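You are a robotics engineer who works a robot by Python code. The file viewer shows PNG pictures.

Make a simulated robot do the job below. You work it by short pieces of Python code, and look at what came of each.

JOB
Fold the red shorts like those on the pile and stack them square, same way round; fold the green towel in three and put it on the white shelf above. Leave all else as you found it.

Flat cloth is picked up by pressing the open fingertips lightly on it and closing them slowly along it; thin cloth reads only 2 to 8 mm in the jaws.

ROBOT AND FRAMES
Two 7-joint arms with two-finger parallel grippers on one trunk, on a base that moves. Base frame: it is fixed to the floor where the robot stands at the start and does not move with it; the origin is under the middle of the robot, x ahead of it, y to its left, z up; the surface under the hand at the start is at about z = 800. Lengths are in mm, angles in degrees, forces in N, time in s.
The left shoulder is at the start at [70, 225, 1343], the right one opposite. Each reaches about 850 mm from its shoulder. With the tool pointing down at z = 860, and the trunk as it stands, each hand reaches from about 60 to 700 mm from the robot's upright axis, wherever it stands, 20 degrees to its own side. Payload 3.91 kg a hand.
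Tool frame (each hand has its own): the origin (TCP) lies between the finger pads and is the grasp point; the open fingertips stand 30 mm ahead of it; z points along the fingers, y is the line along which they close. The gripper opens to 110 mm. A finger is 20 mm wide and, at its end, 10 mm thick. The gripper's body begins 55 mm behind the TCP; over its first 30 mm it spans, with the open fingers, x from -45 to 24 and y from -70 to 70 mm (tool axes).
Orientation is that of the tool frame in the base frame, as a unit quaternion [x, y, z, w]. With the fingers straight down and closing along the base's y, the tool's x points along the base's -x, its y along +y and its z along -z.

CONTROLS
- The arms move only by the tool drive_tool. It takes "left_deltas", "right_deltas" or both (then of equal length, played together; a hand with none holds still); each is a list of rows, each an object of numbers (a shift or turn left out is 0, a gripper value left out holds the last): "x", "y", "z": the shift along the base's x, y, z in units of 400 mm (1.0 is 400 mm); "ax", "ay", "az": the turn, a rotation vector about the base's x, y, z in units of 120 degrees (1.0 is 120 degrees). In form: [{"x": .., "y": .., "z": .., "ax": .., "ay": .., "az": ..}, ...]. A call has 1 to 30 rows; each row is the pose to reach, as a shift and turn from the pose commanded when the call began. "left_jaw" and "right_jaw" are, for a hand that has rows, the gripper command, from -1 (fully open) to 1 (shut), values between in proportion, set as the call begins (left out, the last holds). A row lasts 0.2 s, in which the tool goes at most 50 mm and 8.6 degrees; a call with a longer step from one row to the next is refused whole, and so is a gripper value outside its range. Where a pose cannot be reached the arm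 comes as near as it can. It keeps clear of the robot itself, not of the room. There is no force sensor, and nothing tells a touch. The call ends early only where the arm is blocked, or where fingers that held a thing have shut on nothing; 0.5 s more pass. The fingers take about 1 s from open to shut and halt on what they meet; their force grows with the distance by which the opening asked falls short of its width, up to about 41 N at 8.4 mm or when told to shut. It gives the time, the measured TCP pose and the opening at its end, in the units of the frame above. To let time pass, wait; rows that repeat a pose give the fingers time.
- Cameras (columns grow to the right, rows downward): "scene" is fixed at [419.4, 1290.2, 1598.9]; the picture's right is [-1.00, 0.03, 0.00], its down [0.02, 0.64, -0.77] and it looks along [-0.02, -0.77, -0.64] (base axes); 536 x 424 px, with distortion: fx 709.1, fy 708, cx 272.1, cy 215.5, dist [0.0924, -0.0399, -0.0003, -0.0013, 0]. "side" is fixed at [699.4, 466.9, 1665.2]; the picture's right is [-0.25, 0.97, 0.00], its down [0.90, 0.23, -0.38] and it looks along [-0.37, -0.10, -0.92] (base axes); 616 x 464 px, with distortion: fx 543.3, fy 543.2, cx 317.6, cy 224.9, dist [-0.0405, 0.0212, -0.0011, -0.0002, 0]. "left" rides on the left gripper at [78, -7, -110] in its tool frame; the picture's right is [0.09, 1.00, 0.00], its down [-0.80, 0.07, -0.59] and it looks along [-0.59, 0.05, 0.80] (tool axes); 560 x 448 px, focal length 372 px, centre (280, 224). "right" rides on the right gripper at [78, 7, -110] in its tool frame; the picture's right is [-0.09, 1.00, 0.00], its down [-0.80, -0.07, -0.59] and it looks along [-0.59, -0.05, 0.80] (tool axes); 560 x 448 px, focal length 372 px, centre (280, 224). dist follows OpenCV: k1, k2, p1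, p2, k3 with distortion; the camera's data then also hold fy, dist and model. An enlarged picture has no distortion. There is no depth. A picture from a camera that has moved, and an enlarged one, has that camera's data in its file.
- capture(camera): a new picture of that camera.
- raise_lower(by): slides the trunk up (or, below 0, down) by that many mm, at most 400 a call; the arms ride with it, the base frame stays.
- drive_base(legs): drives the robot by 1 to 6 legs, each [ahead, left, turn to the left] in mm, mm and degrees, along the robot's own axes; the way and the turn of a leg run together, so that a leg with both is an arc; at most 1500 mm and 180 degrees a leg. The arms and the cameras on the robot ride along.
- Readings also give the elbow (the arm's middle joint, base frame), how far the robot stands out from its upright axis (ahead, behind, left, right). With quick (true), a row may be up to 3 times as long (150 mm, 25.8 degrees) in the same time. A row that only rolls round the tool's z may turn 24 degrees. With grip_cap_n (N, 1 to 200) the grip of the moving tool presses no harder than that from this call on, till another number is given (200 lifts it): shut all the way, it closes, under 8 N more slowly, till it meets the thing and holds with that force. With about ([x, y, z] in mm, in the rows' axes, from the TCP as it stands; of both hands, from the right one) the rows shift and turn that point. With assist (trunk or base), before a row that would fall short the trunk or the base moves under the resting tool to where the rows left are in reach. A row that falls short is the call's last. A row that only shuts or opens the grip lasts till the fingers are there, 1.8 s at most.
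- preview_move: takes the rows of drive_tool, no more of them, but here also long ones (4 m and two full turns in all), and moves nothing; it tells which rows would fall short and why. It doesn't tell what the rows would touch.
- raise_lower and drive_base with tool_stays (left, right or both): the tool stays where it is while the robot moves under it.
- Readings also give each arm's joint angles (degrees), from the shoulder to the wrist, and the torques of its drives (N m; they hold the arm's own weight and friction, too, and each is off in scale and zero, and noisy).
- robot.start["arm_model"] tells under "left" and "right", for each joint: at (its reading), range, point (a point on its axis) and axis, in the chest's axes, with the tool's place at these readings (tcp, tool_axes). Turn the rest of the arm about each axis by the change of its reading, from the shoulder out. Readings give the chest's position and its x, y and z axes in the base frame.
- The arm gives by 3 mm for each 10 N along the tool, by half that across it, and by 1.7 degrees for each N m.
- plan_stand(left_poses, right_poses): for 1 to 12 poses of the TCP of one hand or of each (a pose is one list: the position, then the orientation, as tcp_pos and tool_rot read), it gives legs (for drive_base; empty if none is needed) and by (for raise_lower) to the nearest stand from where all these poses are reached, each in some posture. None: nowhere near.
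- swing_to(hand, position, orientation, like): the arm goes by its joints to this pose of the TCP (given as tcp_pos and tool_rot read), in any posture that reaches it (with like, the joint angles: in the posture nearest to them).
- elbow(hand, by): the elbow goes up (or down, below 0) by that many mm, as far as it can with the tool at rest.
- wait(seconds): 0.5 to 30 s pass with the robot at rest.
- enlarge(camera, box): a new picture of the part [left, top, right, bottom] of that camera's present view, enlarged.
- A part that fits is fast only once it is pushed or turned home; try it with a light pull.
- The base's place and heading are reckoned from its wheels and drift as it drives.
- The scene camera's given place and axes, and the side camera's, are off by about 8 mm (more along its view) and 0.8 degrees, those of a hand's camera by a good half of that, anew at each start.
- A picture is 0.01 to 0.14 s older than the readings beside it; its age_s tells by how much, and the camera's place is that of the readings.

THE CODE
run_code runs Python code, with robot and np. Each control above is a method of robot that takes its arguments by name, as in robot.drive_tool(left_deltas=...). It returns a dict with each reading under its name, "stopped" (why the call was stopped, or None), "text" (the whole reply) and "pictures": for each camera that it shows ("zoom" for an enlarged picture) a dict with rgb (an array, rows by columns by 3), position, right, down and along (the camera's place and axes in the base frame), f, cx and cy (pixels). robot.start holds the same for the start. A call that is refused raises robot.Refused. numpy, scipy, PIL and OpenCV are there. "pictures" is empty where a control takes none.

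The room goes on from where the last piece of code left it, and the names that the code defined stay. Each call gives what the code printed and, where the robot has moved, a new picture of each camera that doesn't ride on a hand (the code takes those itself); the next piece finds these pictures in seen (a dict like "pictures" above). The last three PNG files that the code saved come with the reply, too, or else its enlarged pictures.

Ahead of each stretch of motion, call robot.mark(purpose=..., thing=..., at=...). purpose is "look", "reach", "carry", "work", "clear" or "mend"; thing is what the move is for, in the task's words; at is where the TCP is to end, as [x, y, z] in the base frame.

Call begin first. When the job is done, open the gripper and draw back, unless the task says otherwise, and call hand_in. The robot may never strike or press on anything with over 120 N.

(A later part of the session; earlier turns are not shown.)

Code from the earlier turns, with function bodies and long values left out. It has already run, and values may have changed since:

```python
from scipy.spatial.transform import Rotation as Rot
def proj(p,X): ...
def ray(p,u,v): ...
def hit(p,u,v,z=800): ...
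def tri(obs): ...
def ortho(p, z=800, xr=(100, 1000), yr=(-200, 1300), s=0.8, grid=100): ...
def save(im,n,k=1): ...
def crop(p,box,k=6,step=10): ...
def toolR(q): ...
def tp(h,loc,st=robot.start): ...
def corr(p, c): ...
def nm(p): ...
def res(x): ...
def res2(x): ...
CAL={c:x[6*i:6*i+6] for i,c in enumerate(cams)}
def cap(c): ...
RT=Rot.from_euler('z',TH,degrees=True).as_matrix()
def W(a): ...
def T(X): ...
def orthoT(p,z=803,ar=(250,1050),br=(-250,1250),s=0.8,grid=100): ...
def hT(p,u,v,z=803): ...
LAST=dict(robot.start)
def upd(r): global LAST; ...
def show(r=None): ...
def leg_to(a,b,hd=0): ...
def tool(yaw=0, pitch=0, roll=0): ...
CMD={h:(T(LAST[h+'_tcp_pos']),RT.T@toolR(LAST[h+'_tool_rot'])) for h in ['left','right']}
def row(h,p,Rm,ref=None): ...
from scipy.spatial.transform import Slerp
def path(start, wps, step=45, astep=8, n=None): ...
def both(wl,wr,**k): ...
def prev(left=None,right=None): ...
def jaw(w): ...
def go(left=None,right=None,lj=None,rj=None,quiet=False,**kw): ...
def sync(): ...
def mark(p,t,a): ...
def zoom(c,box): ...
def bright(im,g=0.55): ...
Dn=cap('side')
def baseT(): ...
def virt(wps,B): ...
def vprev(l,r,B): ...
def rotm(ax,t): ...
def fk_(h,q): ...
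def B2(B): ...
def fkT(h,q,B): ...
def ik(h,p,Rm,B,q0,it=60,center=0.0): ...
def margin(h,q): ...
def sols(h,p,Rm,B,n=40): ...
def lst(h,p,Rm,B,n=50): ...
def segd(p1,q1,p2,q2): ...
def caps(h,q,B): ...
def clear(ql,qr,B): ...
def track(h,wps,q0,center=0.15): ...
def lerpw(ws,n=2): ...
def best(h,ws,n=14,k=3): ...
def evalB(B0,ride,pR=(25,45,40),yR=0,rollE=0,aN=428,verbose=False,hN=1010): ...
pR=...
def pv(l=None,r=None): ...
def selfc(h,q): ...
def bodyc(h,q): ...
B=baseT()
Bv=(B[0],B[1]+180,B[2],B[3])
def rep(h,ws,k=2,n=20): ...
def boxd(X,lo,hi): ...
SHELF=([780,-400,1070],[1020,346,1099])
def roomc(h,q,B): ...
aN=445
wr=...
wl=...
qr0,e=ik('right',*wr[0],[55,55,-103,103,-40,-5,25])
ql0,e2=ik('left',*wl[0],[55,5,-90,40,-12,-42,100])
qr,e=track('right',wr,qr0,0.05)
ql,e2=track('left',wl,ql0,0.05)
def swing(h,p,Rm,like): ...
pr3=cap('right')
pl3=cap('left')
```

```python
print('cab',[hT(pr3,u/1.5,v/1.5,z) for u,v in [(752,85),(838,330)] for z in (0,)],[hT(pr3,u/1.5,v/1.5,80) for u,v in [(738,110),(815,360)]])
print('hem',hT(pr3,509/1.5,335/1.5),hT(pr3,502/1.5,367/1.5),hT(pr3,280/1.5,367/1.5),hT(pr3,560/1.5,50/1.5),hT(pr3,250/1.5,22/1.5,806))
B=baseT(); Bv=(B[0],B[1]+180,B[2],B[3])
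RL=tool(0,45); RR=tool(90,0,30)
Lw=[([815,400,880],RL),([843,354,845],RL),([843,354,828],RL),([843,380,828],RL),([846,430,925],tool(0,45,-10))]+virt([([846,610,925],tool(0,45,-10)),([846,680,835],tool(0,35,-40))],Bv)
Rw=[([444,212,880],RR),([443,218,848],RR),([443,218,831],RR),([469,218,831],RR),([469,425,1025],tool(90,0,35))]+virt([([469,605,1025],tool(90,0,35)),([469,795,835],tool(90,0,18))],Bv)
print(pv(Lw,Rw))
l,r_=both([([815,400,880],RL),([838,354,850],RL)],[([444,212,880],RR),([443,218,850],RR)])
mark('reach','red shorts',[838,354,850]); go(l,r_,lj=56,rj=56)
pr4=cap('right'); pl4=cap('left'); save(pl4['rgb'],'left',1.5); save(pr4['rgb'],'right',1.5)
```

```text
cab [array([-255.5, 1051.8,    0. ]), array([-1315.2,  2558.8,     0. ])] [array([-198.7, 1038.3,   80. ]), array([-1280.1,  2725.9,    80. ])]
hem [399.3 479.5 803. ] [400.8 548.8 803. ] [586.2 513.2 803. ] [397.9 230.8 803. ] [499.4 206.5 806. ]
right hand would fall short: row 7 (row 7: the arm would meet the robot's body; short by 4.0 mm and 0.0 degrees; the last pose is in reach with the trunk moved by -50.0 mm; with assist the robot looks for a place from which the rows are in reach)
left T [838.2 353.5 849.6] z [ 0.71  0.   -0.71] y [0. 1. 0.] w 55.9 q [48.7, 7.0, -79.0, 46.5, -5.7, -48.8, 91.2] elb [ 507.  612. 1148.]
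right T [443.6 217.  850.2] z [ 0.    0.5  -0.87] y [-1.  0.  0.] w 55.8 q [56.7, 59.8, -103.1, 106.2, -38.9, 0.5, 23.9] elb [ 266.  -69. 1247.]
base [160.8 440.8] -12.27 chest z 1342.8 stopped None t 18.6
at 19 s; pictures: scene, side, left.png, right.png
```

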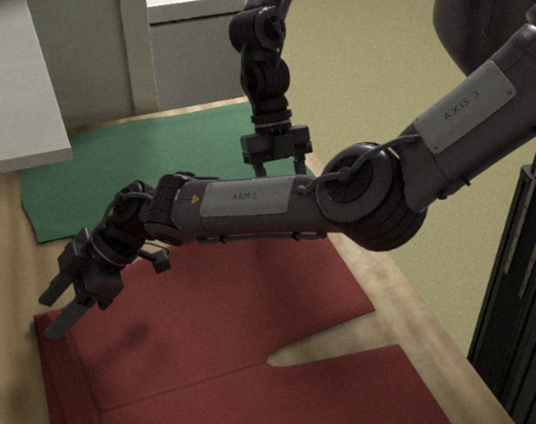

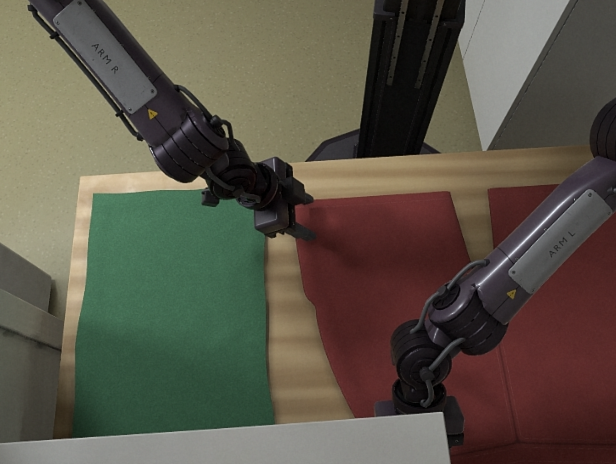

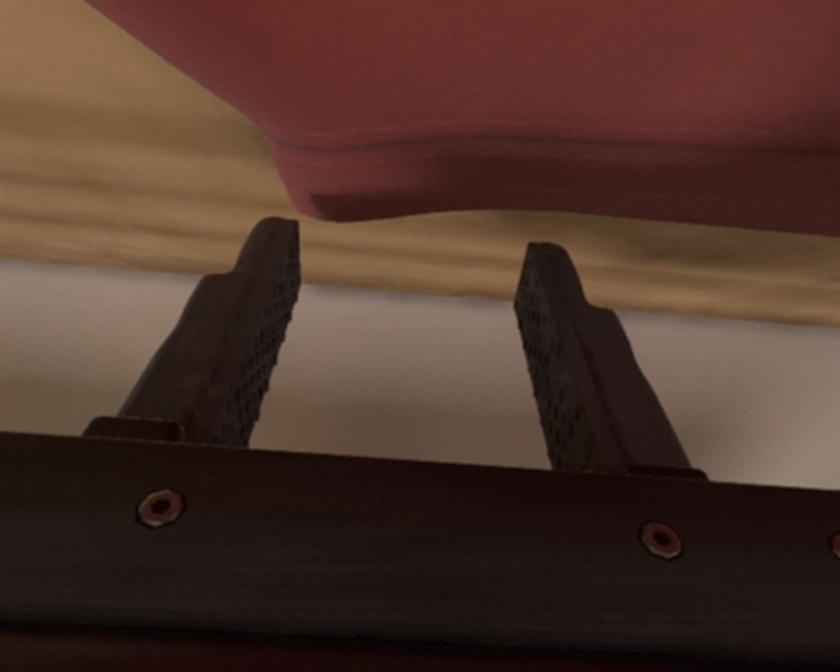

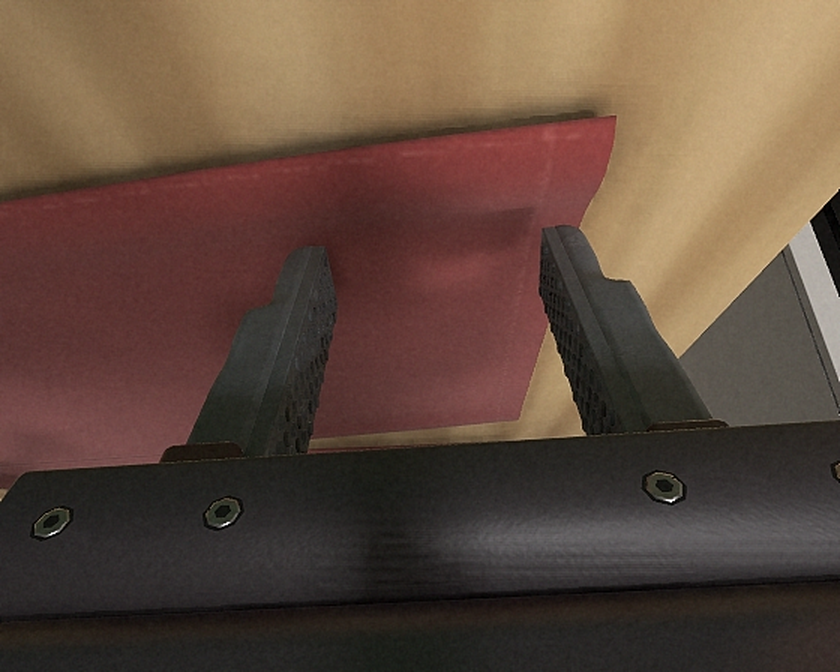

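```python
print(hT(pr4,615/1.5,116/1.5,805),hT(pl4,305/1.5,212/1.5,810),hT(pl4,272/1.5,142/1.5,808))
def force(h,r0,r1):
    q=np.array(r1[h+'_joint angles']); p,Rm,pts,axs=fk_(h,q); Jv=np.cross(axs,p+Rm@[0,0,30]-pts)/1000
    dt=np.array(r1[h+'_joint torques'])-np.array(r0[h+'_joint torques'])
    F=np.linalg.lstsq(Jv,dt,rcond=None)[0]; return (B2(baseT())[0]@F).round(1),dt.round(2)
r0=LAST
mark('reach','red shorts',[843,354,828.5])
r1=go([([842,354,838],RL),([843,354,831],RL),([843,354,828.5],RL)],[([443,218,841],RR),([443,218,834],RR),([443,218,831],RR)])
for h in ('left','right'): print(force(h,r0,r1))
pr4=cap('right'); pl4=cap('left'); save(pl4['rgb'],'left',1.5); save(pr4['rgb'],'right',1.5)
```

```text
[400.  201.6 805. ] [877.6 322.4 810. ] [840.2 320.1 808. ]
left T [843.1 353.1 831. ] z [ 0.71  0.   -0.7 ] y [0. 1. 0.] w 55.9 q [48.5, 2.7, -79.9, 37.5, -3.6, -44.0, 90.5] elb [ 501.  590. 1147.]
right T [443.6 216.9 833.1] z [ 0.    0.5  -0.87] y [-1.  0. -0.] w 55.8 q [54.9, 57.9, -103.5, 102.9, -37.1, 0.9, 22.4] elb [ 271.  -64. 1238.]
base [160.8 440.8] -12.27 chest z 1343.2 stopped None t 19.5
(array([ 2.2, -2.9, -8.2]), array([-3.34, -1.28, -2.14, -0.99, -0.98,  0.19, -0.02]))
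(array([-0.4,  0.5, -3.8]), array([-0.97, -0.2 , -1.3 , -0.62, -0.48, -0.2 ,  0.  ]))
at 20 s; pictures: scene, side, left.png, right.png
```

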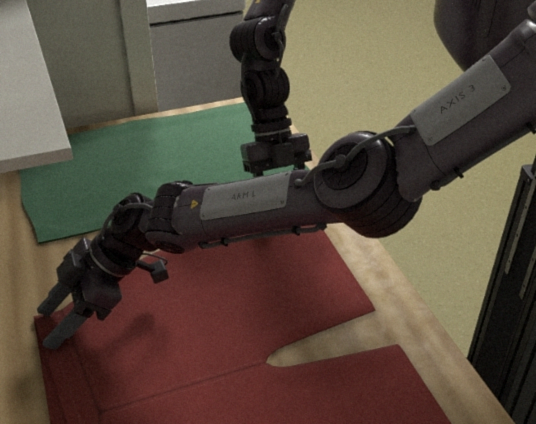

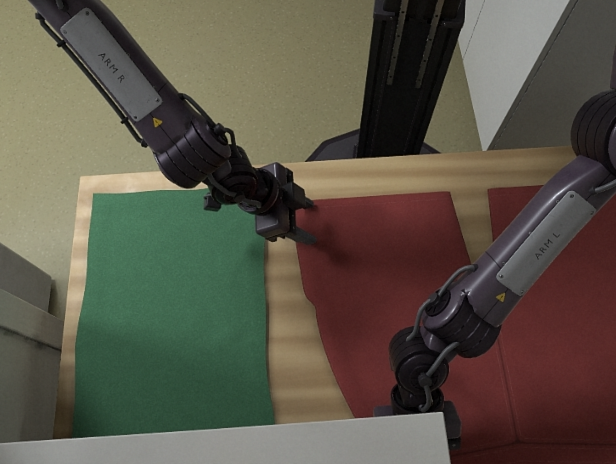

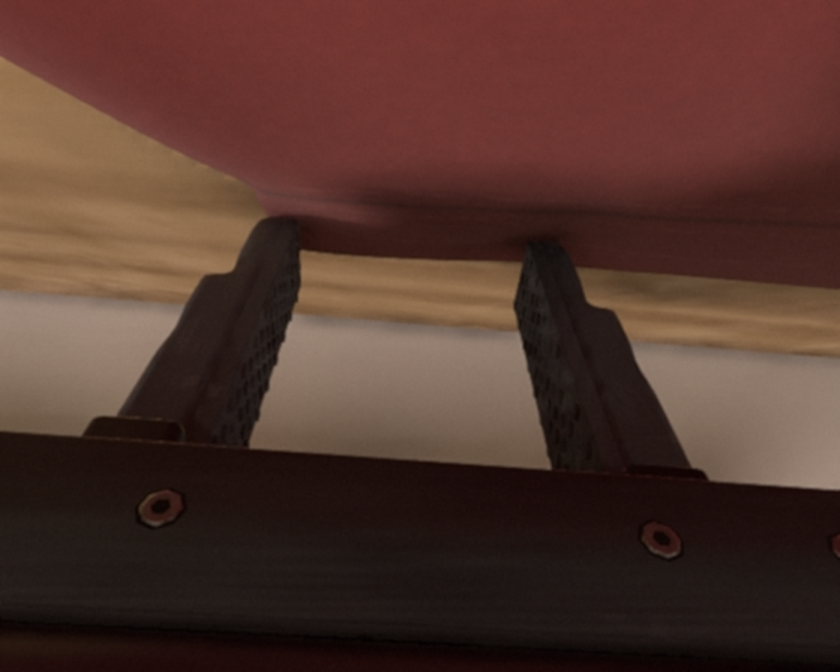

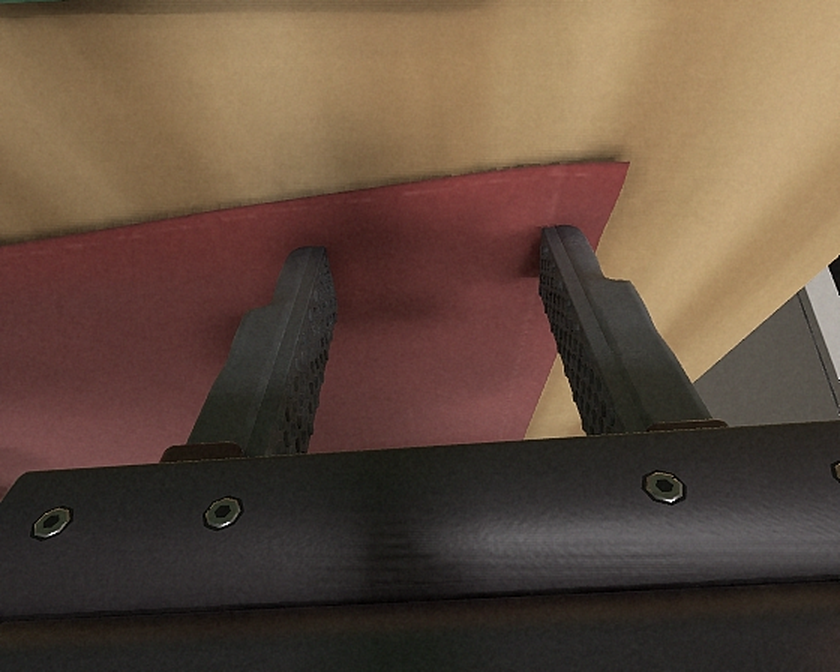

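```python
def pinch(hands,w0,dirs,ws=(40,24,8,0),rise=0):
    # close in steps; the TCP shifts by dirs*(half the closing) so one finger stays put
    p0={h:CMD[h][0].copy() for h in hands}; wp=w0
    for w in ws:
        kw={}
        for h in hands:
            f=lambda ww:p0[h]+np.array(dirs[h],float)*(w0-max(ww,4))/2
            kw[h]=[(f(wp+(w-wp)*t),CMD[h][1]) for t in (0.5,1)]; kw[h[0]+'j']=w
        go(quiet=True,**kw); wp=w
        print(w,[(LAST[h+'_grip_width'],T(LAST[h+'_tcp_pos']).round(1).tolist()) for h in hands])
mark('reach','red shorts',[843,380,828.5])
pinch(['left','right'],56,{'left':[0,1,0],'right':[1,0,0]},ws=(38,20,0))
pr4=cap('right'); pl4=cap('left'); save(pl4['rgb'],'left',1.5); save(pr4['rgb'],'right',1.5)
```

```text
38 [(36.9, [843.3, 361.0, 831.0]), (35.9, [452.9, 217.8, 833.1])]
20 [(19.0, [843.5, 370.4, 831.1]), (20.2, [461.9, 217.8, 833.0])]
0 [(9.5, [842.7, 377.5, 831.5]), (7.1, [470.2, 217.4, 833.1])]
at 23 s; pictures: scene, side, left.png, right.png
```

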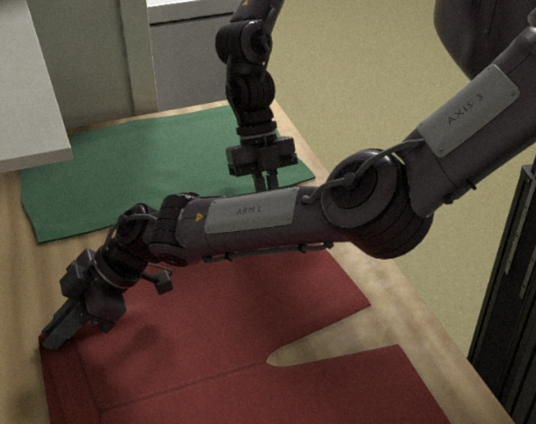

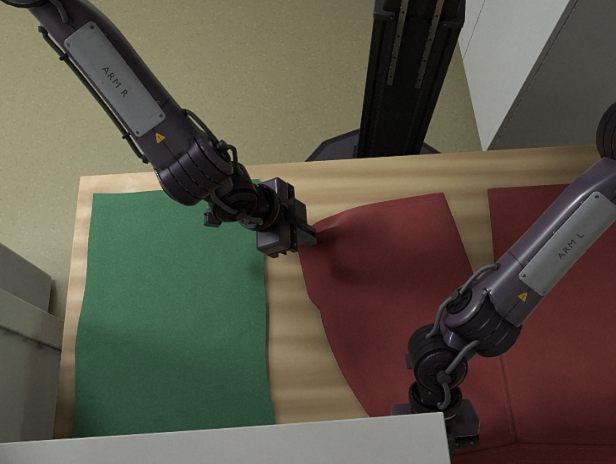

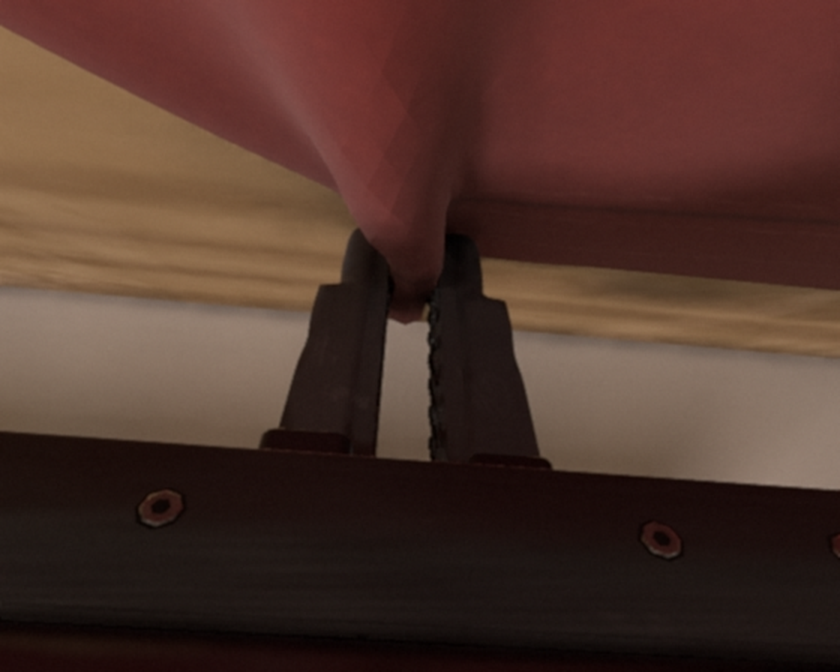

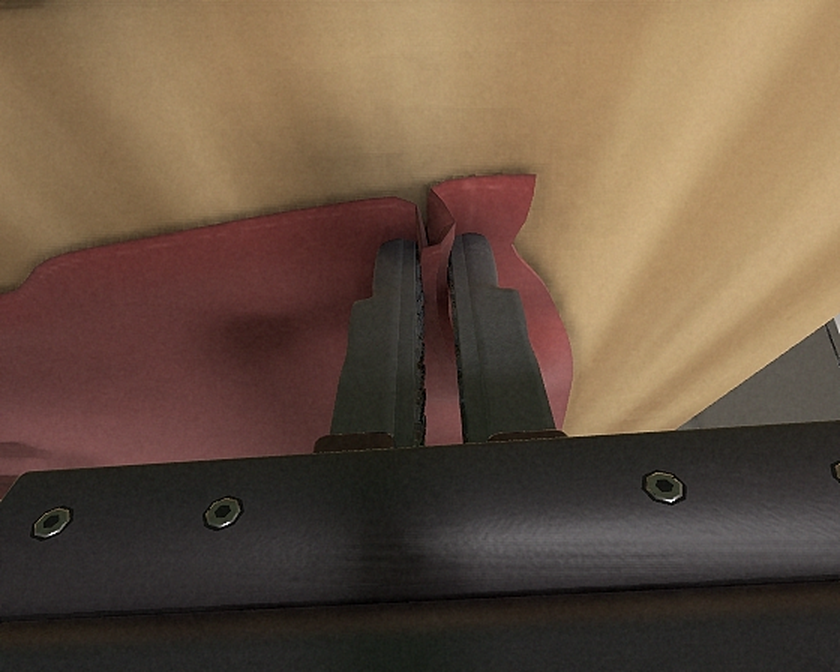

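```python
for uv in [(306,141),(326.5,104),(361,85.5),(430,92),(443,97),(466,127),(471,135)]:
    print(uv,[round(float(np.linalg.norm(hT(Dn,*uv,z=z)[:2]-[1,498]))) for z in (200,230,260)],hT(Dn,*uv,z=230)[:2]-[1,498])
def bez(p0,c,p1,R0,R1,n):
    sl=Slerp([0,1],Rot.from_matrix([R0,R1])); p0,c,p1=[np.array(v,float) for v in (p0,c,p1)]
    return [((1-t)**2*p0+2*t*(1-t)*c+t*t*p1,sl(t).as_matrix()) for t in np.arange(1,n+1)/n]
l=bez(CMD['left'][0],[845,386,880],[846,425,915],RL,tool(0,45,-10),10)
r_=bez(CMD['right'][0],[469,265,985],[469,418,1045],RR,tool(90,0,35),10)
print([round(np.hypot(p[1]+6-515,p[2]-831)) for p,_ in r_],[round(np.hypot(p[1]+2-515,p[2]-828)) for p,_ in l])
t=pv(l,r_); print(t)
if t.startswith('every'):
    mark('work','red shorts',[846,425,915]); go(l,r_)
    pr4=cap('right'); pl4=cap('left'); save(np.hstack([pl4['rgb'],pr4['rgb']]),'hands',1.2)
```

```text
(306, 141) [266, 262, 258] [ -68.5 -252.4]
(326.5, 104) [283, 268, 254] [-199.1 -179.3]
(361, 85.5) [291, 270, 249] [-262.2  -63.2]
(430, 92) [293, 271, 248] [-222.1  154.5]
(443, 97) [300, 278, 256] [-200.2  193. ]
(466, 127) [277, 260, 244] [-84.3 246.4]
(471, 135) [278, 262, 248] [-54.6 256.7]
[282, 274, 267, 260, 254, 248, 242, 238, 234, 233] [132, 131, 130, 129, 128, 127, 126, 125, 124, 124]
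every row is in reach
left T [845.8 424.8 915.3] z [ 0.71 -0.12 -0.7 ] y [ 0.    0.99 -0.17] w 8.3 q [45.6, 28.3, -68.9, 73.4, -13.3, -47.4, 96.4] elb [ 502.  724. 1156.]
right T [ 469.6  417.9 1045.3] z [-0.    0.58 -0.82] y [-1.  0.  0.] w 4.8 q [73.3, 36.9, -90.0, 125.3, -55.3, -6.0, 69.0] elb [ 385.   -8. 1270.]
base [160.8 440.8] -12.27 chest z 1341.8 stopped None t 25.7
at 26 s; pictures: scene, side, hands.png
```

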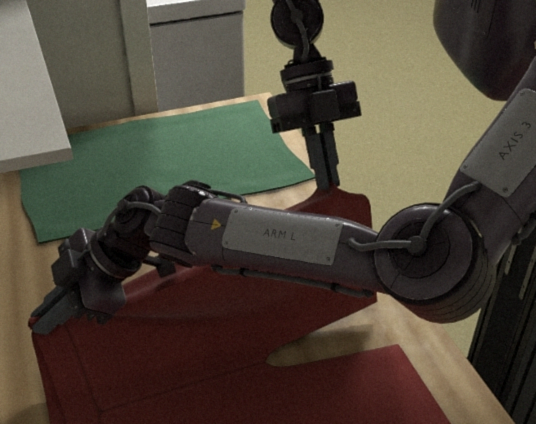

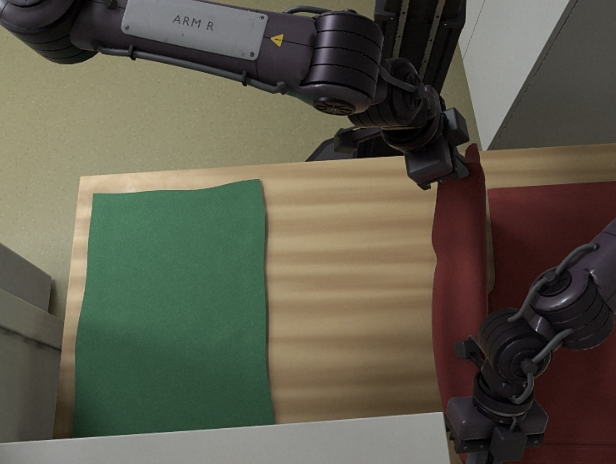

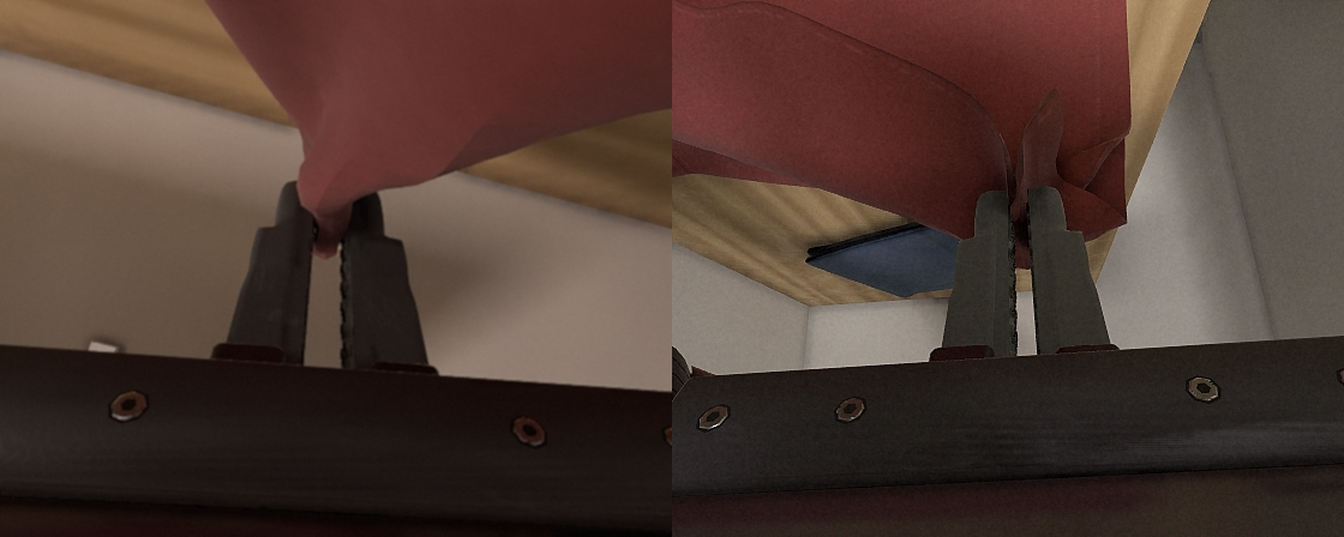

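```python
for uv in [((1200-672)/1.2,45/1.2),((1262-672)/1.2,320/1.2),((807-672)/1.2,310/1.2)]:
    d=T(ray(pr4,*uv)); o=T(pr4['position']); print([(o+d*(bb-o[1])/d[1]).round(0) for bb in (1310,1330)])
qL=np.array(LAST['left_joint angles']); qR=np.array(LAST['right_joint angles'])
B=baseT()
for Be in [(165,630,-12,1343),(185,660,-12,1343),(185,660,0,1343),(200,690,0,1343),(210,700,10,1343),(200,690,0,1290)]:
  for rr,pp_ in [(20,0),(0,0),(0,-15),(-20,0),(-20,-15)]:
    wl=lerpw([([846,425,915],tool(0,45,-10),B),([846,605,915],tool(0,40,-40),Be),([846,665,838],tool(0,25,-55),Be)],2)
    wr=lerpw([([469,418,1045],tool(90,0,35),B),([469,605,1045],tool(90,0,35),Be),([469,798,835],tool(90,pp_,rr),Be)],2)
    ql,e1=track('left',wl,qL,0.05); qr,e2=track('right',wr,qR,0.05)
    print(Be,rr,pp_,'err',round(e1),round(e2),'m',round(margin('left',ql[-1])),round(margin('right',qr[-1])),'clr',round(clear(ql[-1],qr[-1],Be)),round(clear(ql[-2],qr[-2],Be)),'body',round(bodyc('right',qr[-1])),qr[-1].round(0))
```

```text
[array([ -37., 1310.,  139.]), array([ -47., 1330.,  120.])]
[array([ -30., 1310.,  908.]), array([ -40., 1330.,  905.])]
[array([1013., 1310.,  815.]), array([1024., 1330.,  809.])]
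(165, 630, -12, 1343) 20 0 err 0 0 m 33 10 clr 97 123 body 11 [  52.  -13. -105.   68.  -51.  -23.   59.]
(165, 630, -12, 1343) 0 0 err 0 98 m 33 0 clr 69 111 body -22 [ 42. -23. -90.  44. -72. -45.  54.]
(165, 630, -12, 1343) 0 -15 err 0 257 m 33 0 clr 111 107 body -13 [ 49. -23. -97.  24. -78. -19.  51.]
(165, 630, -12, 1343) -20 0 err 0 364 m 33 0 clr 133 100 body -29 [ 35. -23. -73.  19. -84. -77.  55.]
(165, 630, -12, 1343) -20 -15 err 0 384 m 33 0 clr 126 97 body -13 [  50.  -23. -114.   22.  -84.  -15.   70.]
(185, 660, -12, 1343) 20 0 err 0 0 m 42 17 clr 118 134 body 26 [  51.   -6. -104.   78.  -51.  -27.   60.]
(185, 660, -12, 1343) 0 0 err 0 12 m 42 0 clr 45 123 body -12 [  50.  -23. -102.   57.  -73.  -33.   68.]
(185, 660, -12, 1343) 0 -15 err 0 101 m 42 0 clr 60 118 body -11 [  51.  -23. -100.   41.  -78.  -16.   60.]
(185, 660, -12, 1343) -20 0 err 0 273 m 42 0 clr 120 111 body -32 [ 32. -23. -76.  27. -84. -77.  60.]
(185, 660, -12, 1343) -20 -15 err 0 326 m 42 0 clr 104 107 body -13 [  50.  -23. -115.   26.  -84.  -13.   70.]
(185, 660, 0, 1343) 20 0 err 0 0 m 7 29 clr 71 120 body 52 [  50.    6. -101.   86.  -49.  -32.   65.]
(185, 660, 0, 1343) 0 0 err 0 0 m 7 9 clr -19 108 body 15 [  57.  -14. -106.   69.  -71.  -27.   83.]
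(185, 660, 0, 1343) 0 -15 err 0 0 m 7 7 clr -39 103 body 13 [  59.  -16. -107.   59.  -72.   -6.   76.]
(185, 660, 0, 1343) -20 0 err 0 155 m 7 0 clr -17 97 body -13 [  49.  -23. -104.   36.  -84.  -33.   80.]
(185, 660, 0, 1343) -20 -15 err 0 160 m 7 0 clr -29 93 body -5 [  56.  -23. -112.   34.  -84.   -7.   77.]
(200, 690, 0, 1343) 20 0 err 0 0 m 17 35 clr 103 128 body 64 [  49.   12. -100.   93.  -48.  -35.   63.]
(200, 690, 0, 1343) 0 0 err 0 0 m 17 12 clr 8 117 body 27 [  56.   -8. -106.   78.  -72.  -30.   86.]
(200, 690, 0, 1343) 0 -15 err 0 0 m 17 12 clr -8 112 body 27 [  59.   -9. -106.   69.  -72.  -10.   79.]
(200, 690, 0, 1343) -20 0 err 0 79 m 17 0 clr -26 105 body -4 [  56.  -23. -115.   52.  -84.  -20.   90.]
(200, 690, 0, 1343) -20 -15 err 0 106 m 17 0 clr -38 102 body -3 [  57.  -23. -116.   41.  -84.   -2.   81.]
(210, 700, 10, 1343) 20 0 err 17 110 m 0 39 clr 64 118 body 89 [ 44.  24. -97. 102. -45. -40.  65.]
(210, 700, 10, 1343) 0 0 err 17 110 m 0 10 clr -38 107 body 50 [  54.    4. -102.   88.  -74.  -36.   93.]
(210, 700, 10, 1343) 0 -15 err 17 110 m 0 12 clr -46 102 body 54 [  57.    5. -102.   82.  -72.  -16.   86.]
(210, 700, 10, 1343) -20 0 err 17 110 m 0 0 clr -67 95 body 11 [  63.  -19. -118.   67.  -84.  -13.  104.]
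(210, 700, 10, 1343) -20 -15 err 17 110 m 0 0 clr -87 92 body 15 [  61.  -16. -113.   60.  -84.   -1.   93.]
(200, 690, 0, 1290) 20 0 err 0 58 m 34 28 clr 111 135 body 69 [  56.   12. -100.  101.  -56.  -33.   75.]
(200, 690, 0, 1290) 0 0 err 0 58 m 34 9 clr 43 124 body 34 [  67.   -9. -108.   87.  -75.  -22.   97.]
(200, 690, 0, 1290) 0 -15 err 0 58 m 34 11 clr 31 118 body 37 [  68.   -8. -107.   80.  -73.   -4.   88.]
(200, 690, 0, 1290) -20 0 err 0 81 m 34 0 clr -16 112 body 10 [  70.  -23. -118.   66.  -84.   -5.  100.]
(200, 690, 0, 1290) -20 -15 err 0 75 m 34 0 clr -26 108 body 10 [  70.  -23. -118.   56.  -84.   10.   90.]
at 26 s; pictures: none, as the robot has not moved
```

```python
def drive(a,b,hd,**kw):
    B0=baseT(); r=upd(robot.drive_base(legs=[leg_to(a,b,hd)],**kw)); B1=baseT()
    if r['stopped']: print(r['text'])
    stay=kw.get('tool_stays')
    Rz=Rot.from_euler('z',B1[2]-B0[2],degrees=True).as_matrix()
    for h in CMD:
        if stay in (h,'both'): continue
        p,Rm=CMD[h]; CMD[h]=(Rz@(p-[B0[0],B0[1],0])+[B1[0],B1[1],0],Rz@Rm)
    return r
def hands(k=1.2):
    global pL,pR
    pL,pR=cap('left'),cap('right'); save(np.hstack([pL['rgb'],pR['rgb']]),'hands',k)
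mark('work','red shorts',[861,610,915]); drive(176,626,-12.27); show(); print(CMD['left'][0],CMD['right'][0]); hands()
for rr in (10,15,20,25):
    print(rr,pv([([850,630,905],tool(0,30,-55)),([850,655,840],tool(0,25,-55))],[([469,720,980],tool(90,0,30)),([469,798,836],tool(90,0,rr))])[:160])
```

```text
left T [862.2 611.3 915. ] z [ 0.71 -0.12 -0.7 ] y [-0.    0.99 -0.17] w 8.3 q [45.6, 28.3, -68.9, 73.3, -13.3, -47.4, 96.4] elb [ 518.  909. 1156.]
right T [ 486.   604.5 1045.3] z [ 0.    0.58 -0.82] y [-1. -0. -0.] w 4.8 q [73.3, 36.8, -90.0, 125.2, -55.4, -6.0, 69.0] elb [ 402.  178. 1270.]
base [182.  620.2] -12.37 chest z 1341.8 stopped None t 28.7
[867.20430608 603.14551855 915.        ] [ 490.19266299  596.80351801 1045.        ]
10 right hand would fall short: row 2 (row 2: the arm would meet the robot's body; short by 35.0 mm and 4.0 degrees; the last pose is in reach with the trunk moved
15 right hand would fall short: row 2 (row 2: the arm would meet the robot's body; short by 18.0 mm and 2.0 degrees; the last pose is in reach with the trunk moved
20 every row is in reach
25 every row is in reach
at 30 s; pictures: scene, side, hands.png
```

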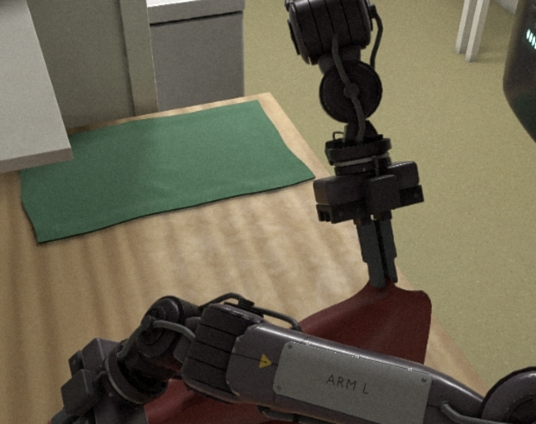

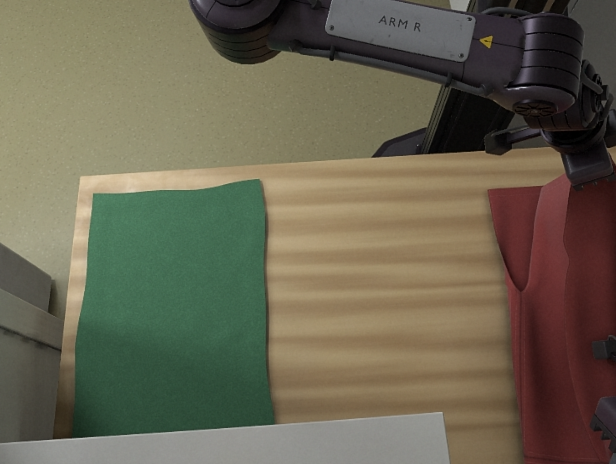

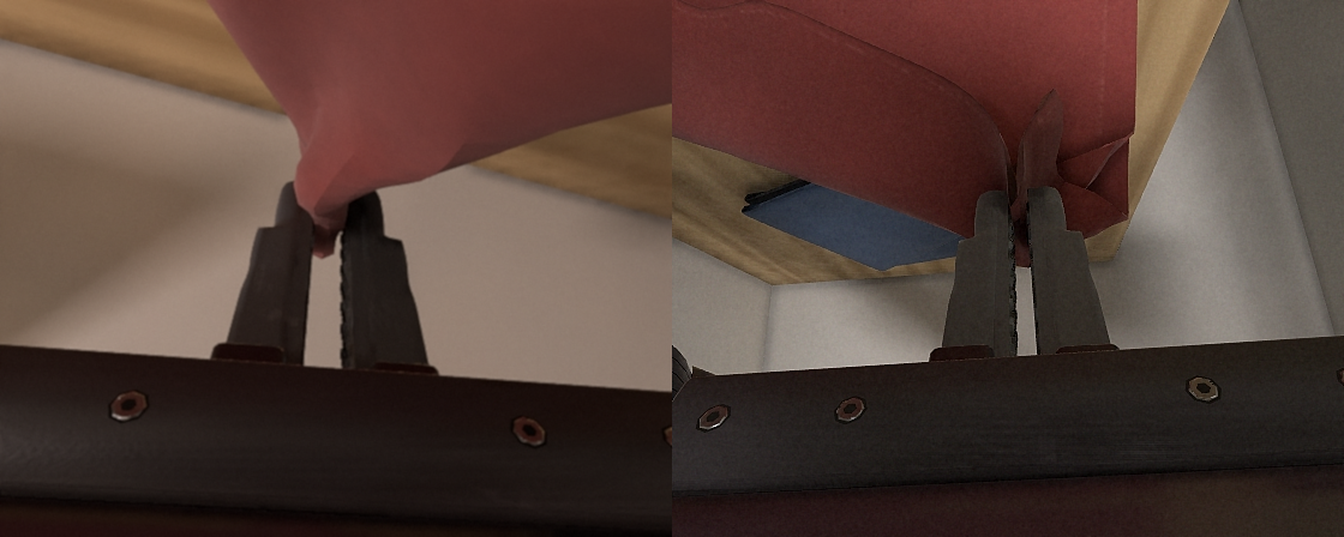

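```python
sync()
TIP=np.array([10,0,30.])
def tip(h): return CMD[h][0]+CMD[h][1]@TIP
def tipath(h,c,p1,R1,n,Rm=None):
    R0=CMD[h][1]; w=bez(tip(h),c,p1,R0,R1,n)
    if Rm is not None:
        sl=Slerp([0,0.55,1],Rot.from_matrix([R0,Rm,R1])); w=[(p,sl((i+1)/n).as_matrix()) for i,(p,_) in enumerate(w)]
    return [(p-R_@TIP,R_) for p,R_ in w]
print(tip('left'),tip('right'))
l=tipath('left',[858,630,885],[857,638,825],tool(0,25,-58),14,Rm=tool(0,28,-68))
r_=tipath('right',[472,740,950],[469,775,825],tool(90,0,20),14)
print(l[-1][0],r_[-1][0])
t=pv(l,r_); print(t)
if t.startswith('every'):
    mark('work','red shorts',l[-1][0]); go(l,r_); hands()
```

```text
[876.27888913 606.47991321 887.10591515] [ 486.02440884  613.59064159 1015.00566428]
[853.38453002 664.64178392 841.64763425] [469.         774.13632191 856.61098006]
every row is in reach
left T [853.6 664.8 841.4] z [ 0.42 -0.77 -0.48] y [ 0.    0.53 -0.85] w 6.3 q [39.1, 28.8, -57.3, 42.4, -24.7, 24.8, 106.5] elb [ 499.  918. 1139.]
right T [467.9 772.8 856.7] z [-0.    0.34 -0.94] y [-1. -0.  0.] w 4.8 q [59.0, -9.6, -108.5, 80.1, -50.7, -22.2, 68.9] elb [ 457.  404. 1186.]
base [182.  620.2] -12.37 chest z 1342.2 stopped None t 34.1
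at 34 s; pictures: scene, side, hands.png
```

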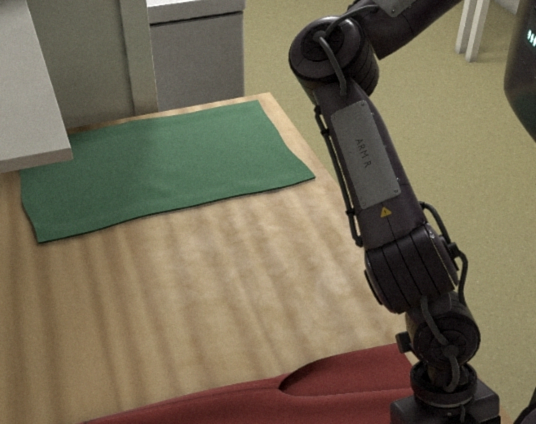

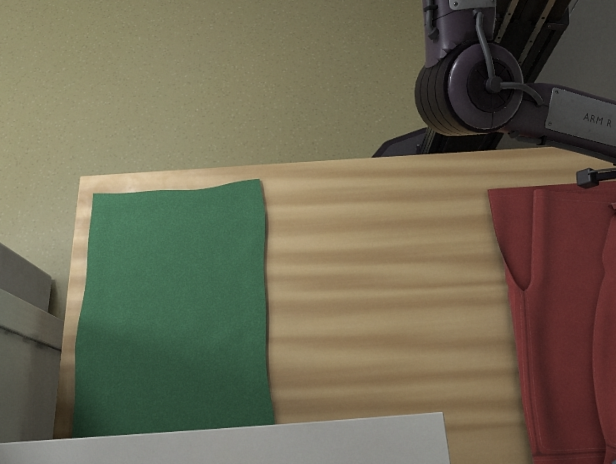

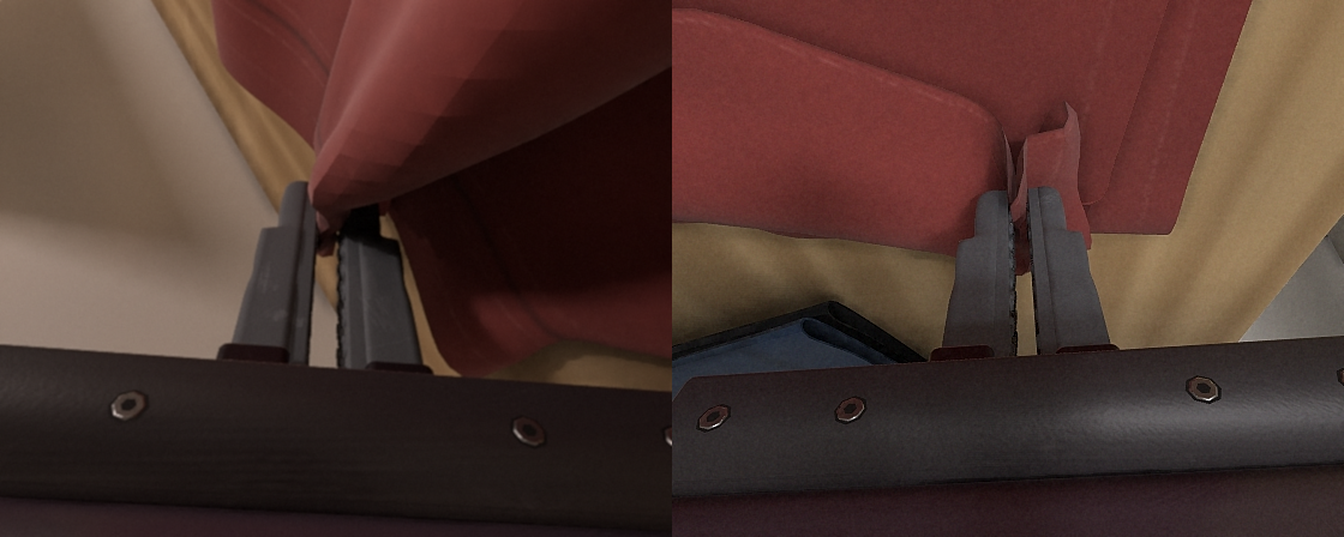

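```python
Dn=cap('side'); Sn=cap('scene')
zd=corr(zoom('side',(400,160,616,464)),CAL['side'])
save(bright(orthoT(zd,z=808,ar=(330,900),br=(450,850),s=1.6,grid=50),0.7),'a')
save(np.hstack([bright(orthoT(pR,z=808,ar=(330,700),br=(600,1000),s=1.6,grid=50),0.7),bright(orthoT(pL,z=806,ar=(630,1000),br=(450,850),s=1.6,grid=50),0.7)]),'b')
save(bright(crop(Sn,(60,320,460,424),3),0.7),'c')
```

```text
at 34 s; pictures: a.png, b.png, c.png
```

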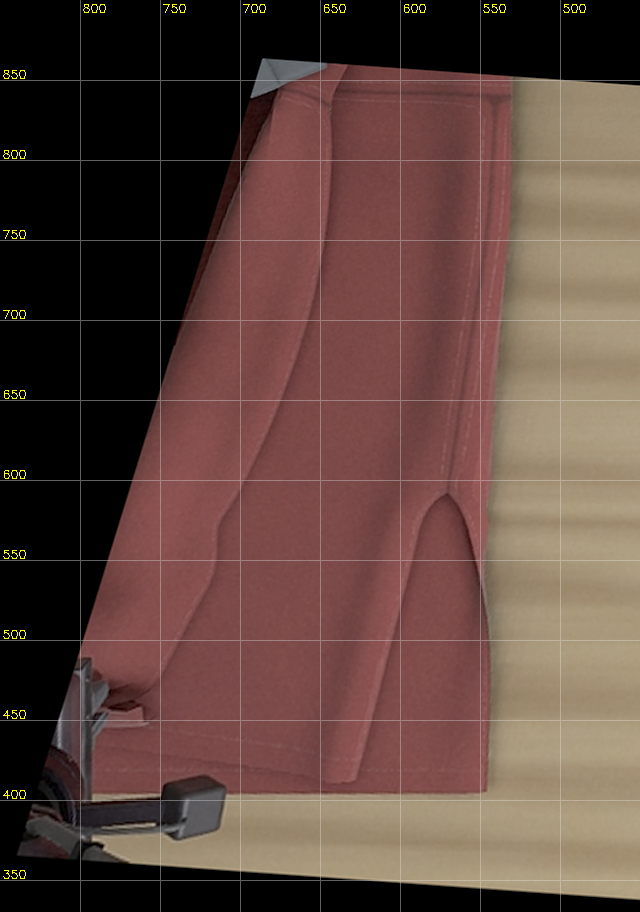

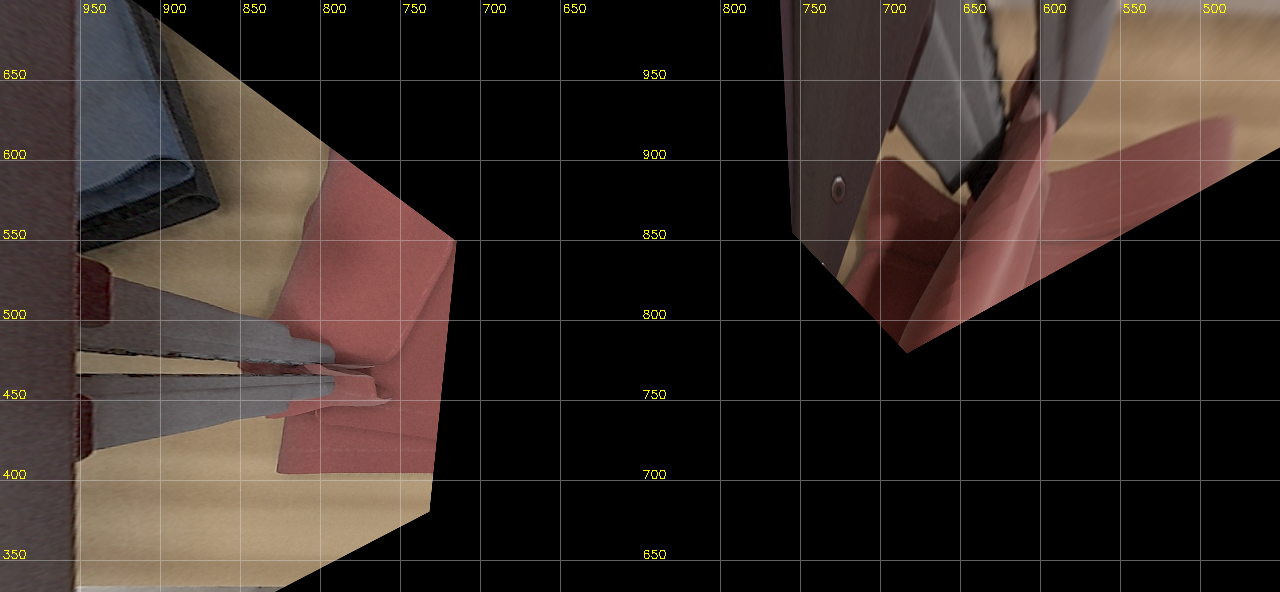

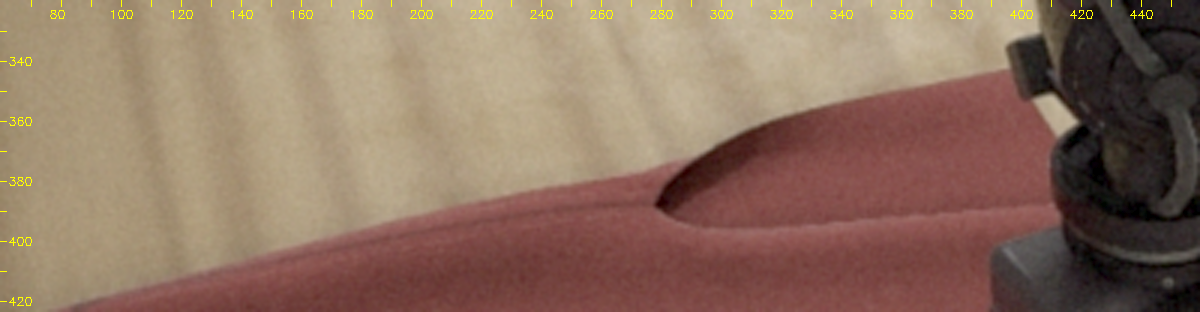

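```python
def tips(h,wps,step=30,astep=6,n=None):
    w=path((tip(h),CMD[h][1]),wps,step=step,astep=astep,n=n); return [(p-R_@TIP,R_) for p,R_ in w]
def tips2(wl,wr,**k):
    # waypoint by waypoint, both hands in step
    L_,R_=[],[]; sl=(tip('left'),CMD['left'][1]); sr=(tip('right'),CMD['right'][1])
    k.setdefault('step',30); k.setdefault('astep',6)
    for a,b in zip(wl,wr):
        n=max(len(path(sl,[a],**k)),len(path(sr,[b],**k)))
        L_+=path(sl,[a],n=n); R_+=path(sr,[b],n=n); sl,sr=L_[-1],R_[-1]
    f=lambda w:[(p-M@TIP,M) for p,M in w]
    return f(L_),f(R_)
l,r_=tips2([([857,590,880],tool(0,30,-55)),([857,545,922],tool(0,33,-50)),([857,522,922],tool(0,33,-50))],[([469,665,945],tool(90,0,25)),([469,545,1062],tool(90,0,30)),([469,488,1052],tool(90,0,28))])
t=pv(l,r_); print(len(l),t)
if t.startswith('every'):
    mark('mend','red shorts',r_[-1][0]); go(l,r_); hands()
```

```text
14 every row is in reach
left T [848.4 543.8 941.8] z [ 0.54 -0.64 -0.54] y [-0.    0.64 -0.77] w 6.1 q [38.8, 27.9, -54.9, 71.3, -19.9, -12.6, 113.1] elb [ 499.  913. 1136.]
right T [ 468.1  481.4 1083.1] z [-0.    0.47 -0.88] y [-1.  0.  0.] w 4.8 q [81.5, 58.8, -86.2, 135.8, -65.1, 6.6, 64.9] elb [ 314.  112. 1318.]
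base [181.9 620.2] -12.37 chest z 1341.4 stopped None t 37.9
at 38 s; pictures: scene, side, hands.png
```

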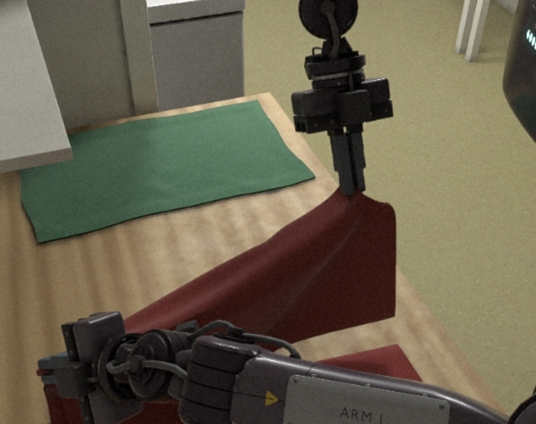

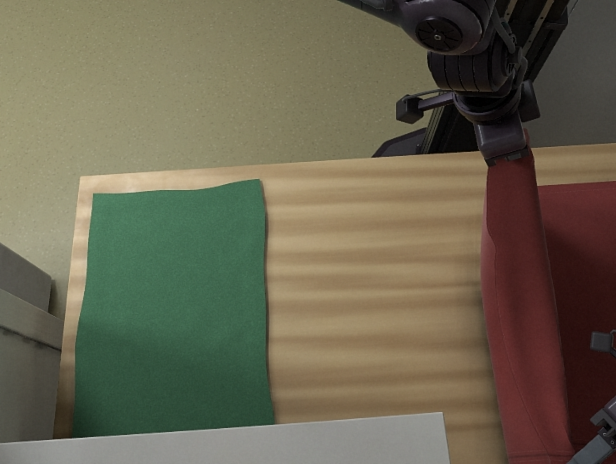

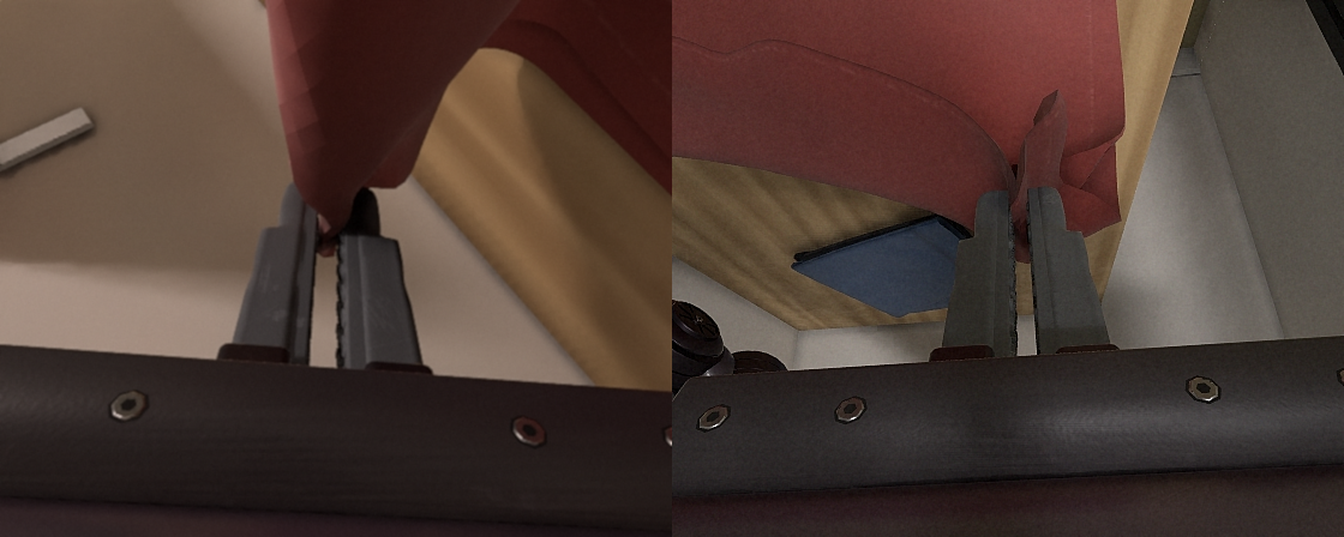

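```python
Sn=cap('scene')
d=T(ray(Sn,395,317)); o=T(Sn['position']); print([(o+d*(aa-o[0])/d[0]).round(0) for aa in (400,410,420)])
l,r_=tips2([([857,575,885],tool(0,28,-58)),([857,605,850],tool(0,25,-60))],[([468,580,950],tool(90,0,18)),([467,665,868],tool(90,0,8))])
t=pv(l,r_); print(len(l),t)
if t.startswith('every'):
    mark('work','red shorts',r_[-1][0]); go(l,r_); hands()
    zd=corr(zoom('side',(400,160,616,464)),CAL['side'])
    save(bright(orthoT(zd,z=812,ar=(330,900),br=(450,850),s=1.6,grid=50),0.7),'a')
```

```text
[array([400., 532., 839.]), array([410., 546., 857.]), array([420., 559., 876.])]
9 every row is in reach
left T [854.  630.7 865.5] z [ 0.42 -0.79 -0.45] y [ 0.01  0.5  -0.87] w 6.3 q [38.3, 28.3, -54.2, 48.0, -25.5, 20.4, 107.5] elb [ 497.  916. 1136.]
right T [465.8 670.3 899.5] z [ 0.    0.14 -0.99] y [-1. -0. -0.] w 4.8 q [66.9, -0.2, -104.9, 96.4, -69.0, -23.8, 81.0] elb [ 472.  350. 1219.]
base [181.9 620.2] -12.37 chest z 1341.3 stopped None t 42.6
at 43 s; pictures: scene, side, hands.png, a.png
```

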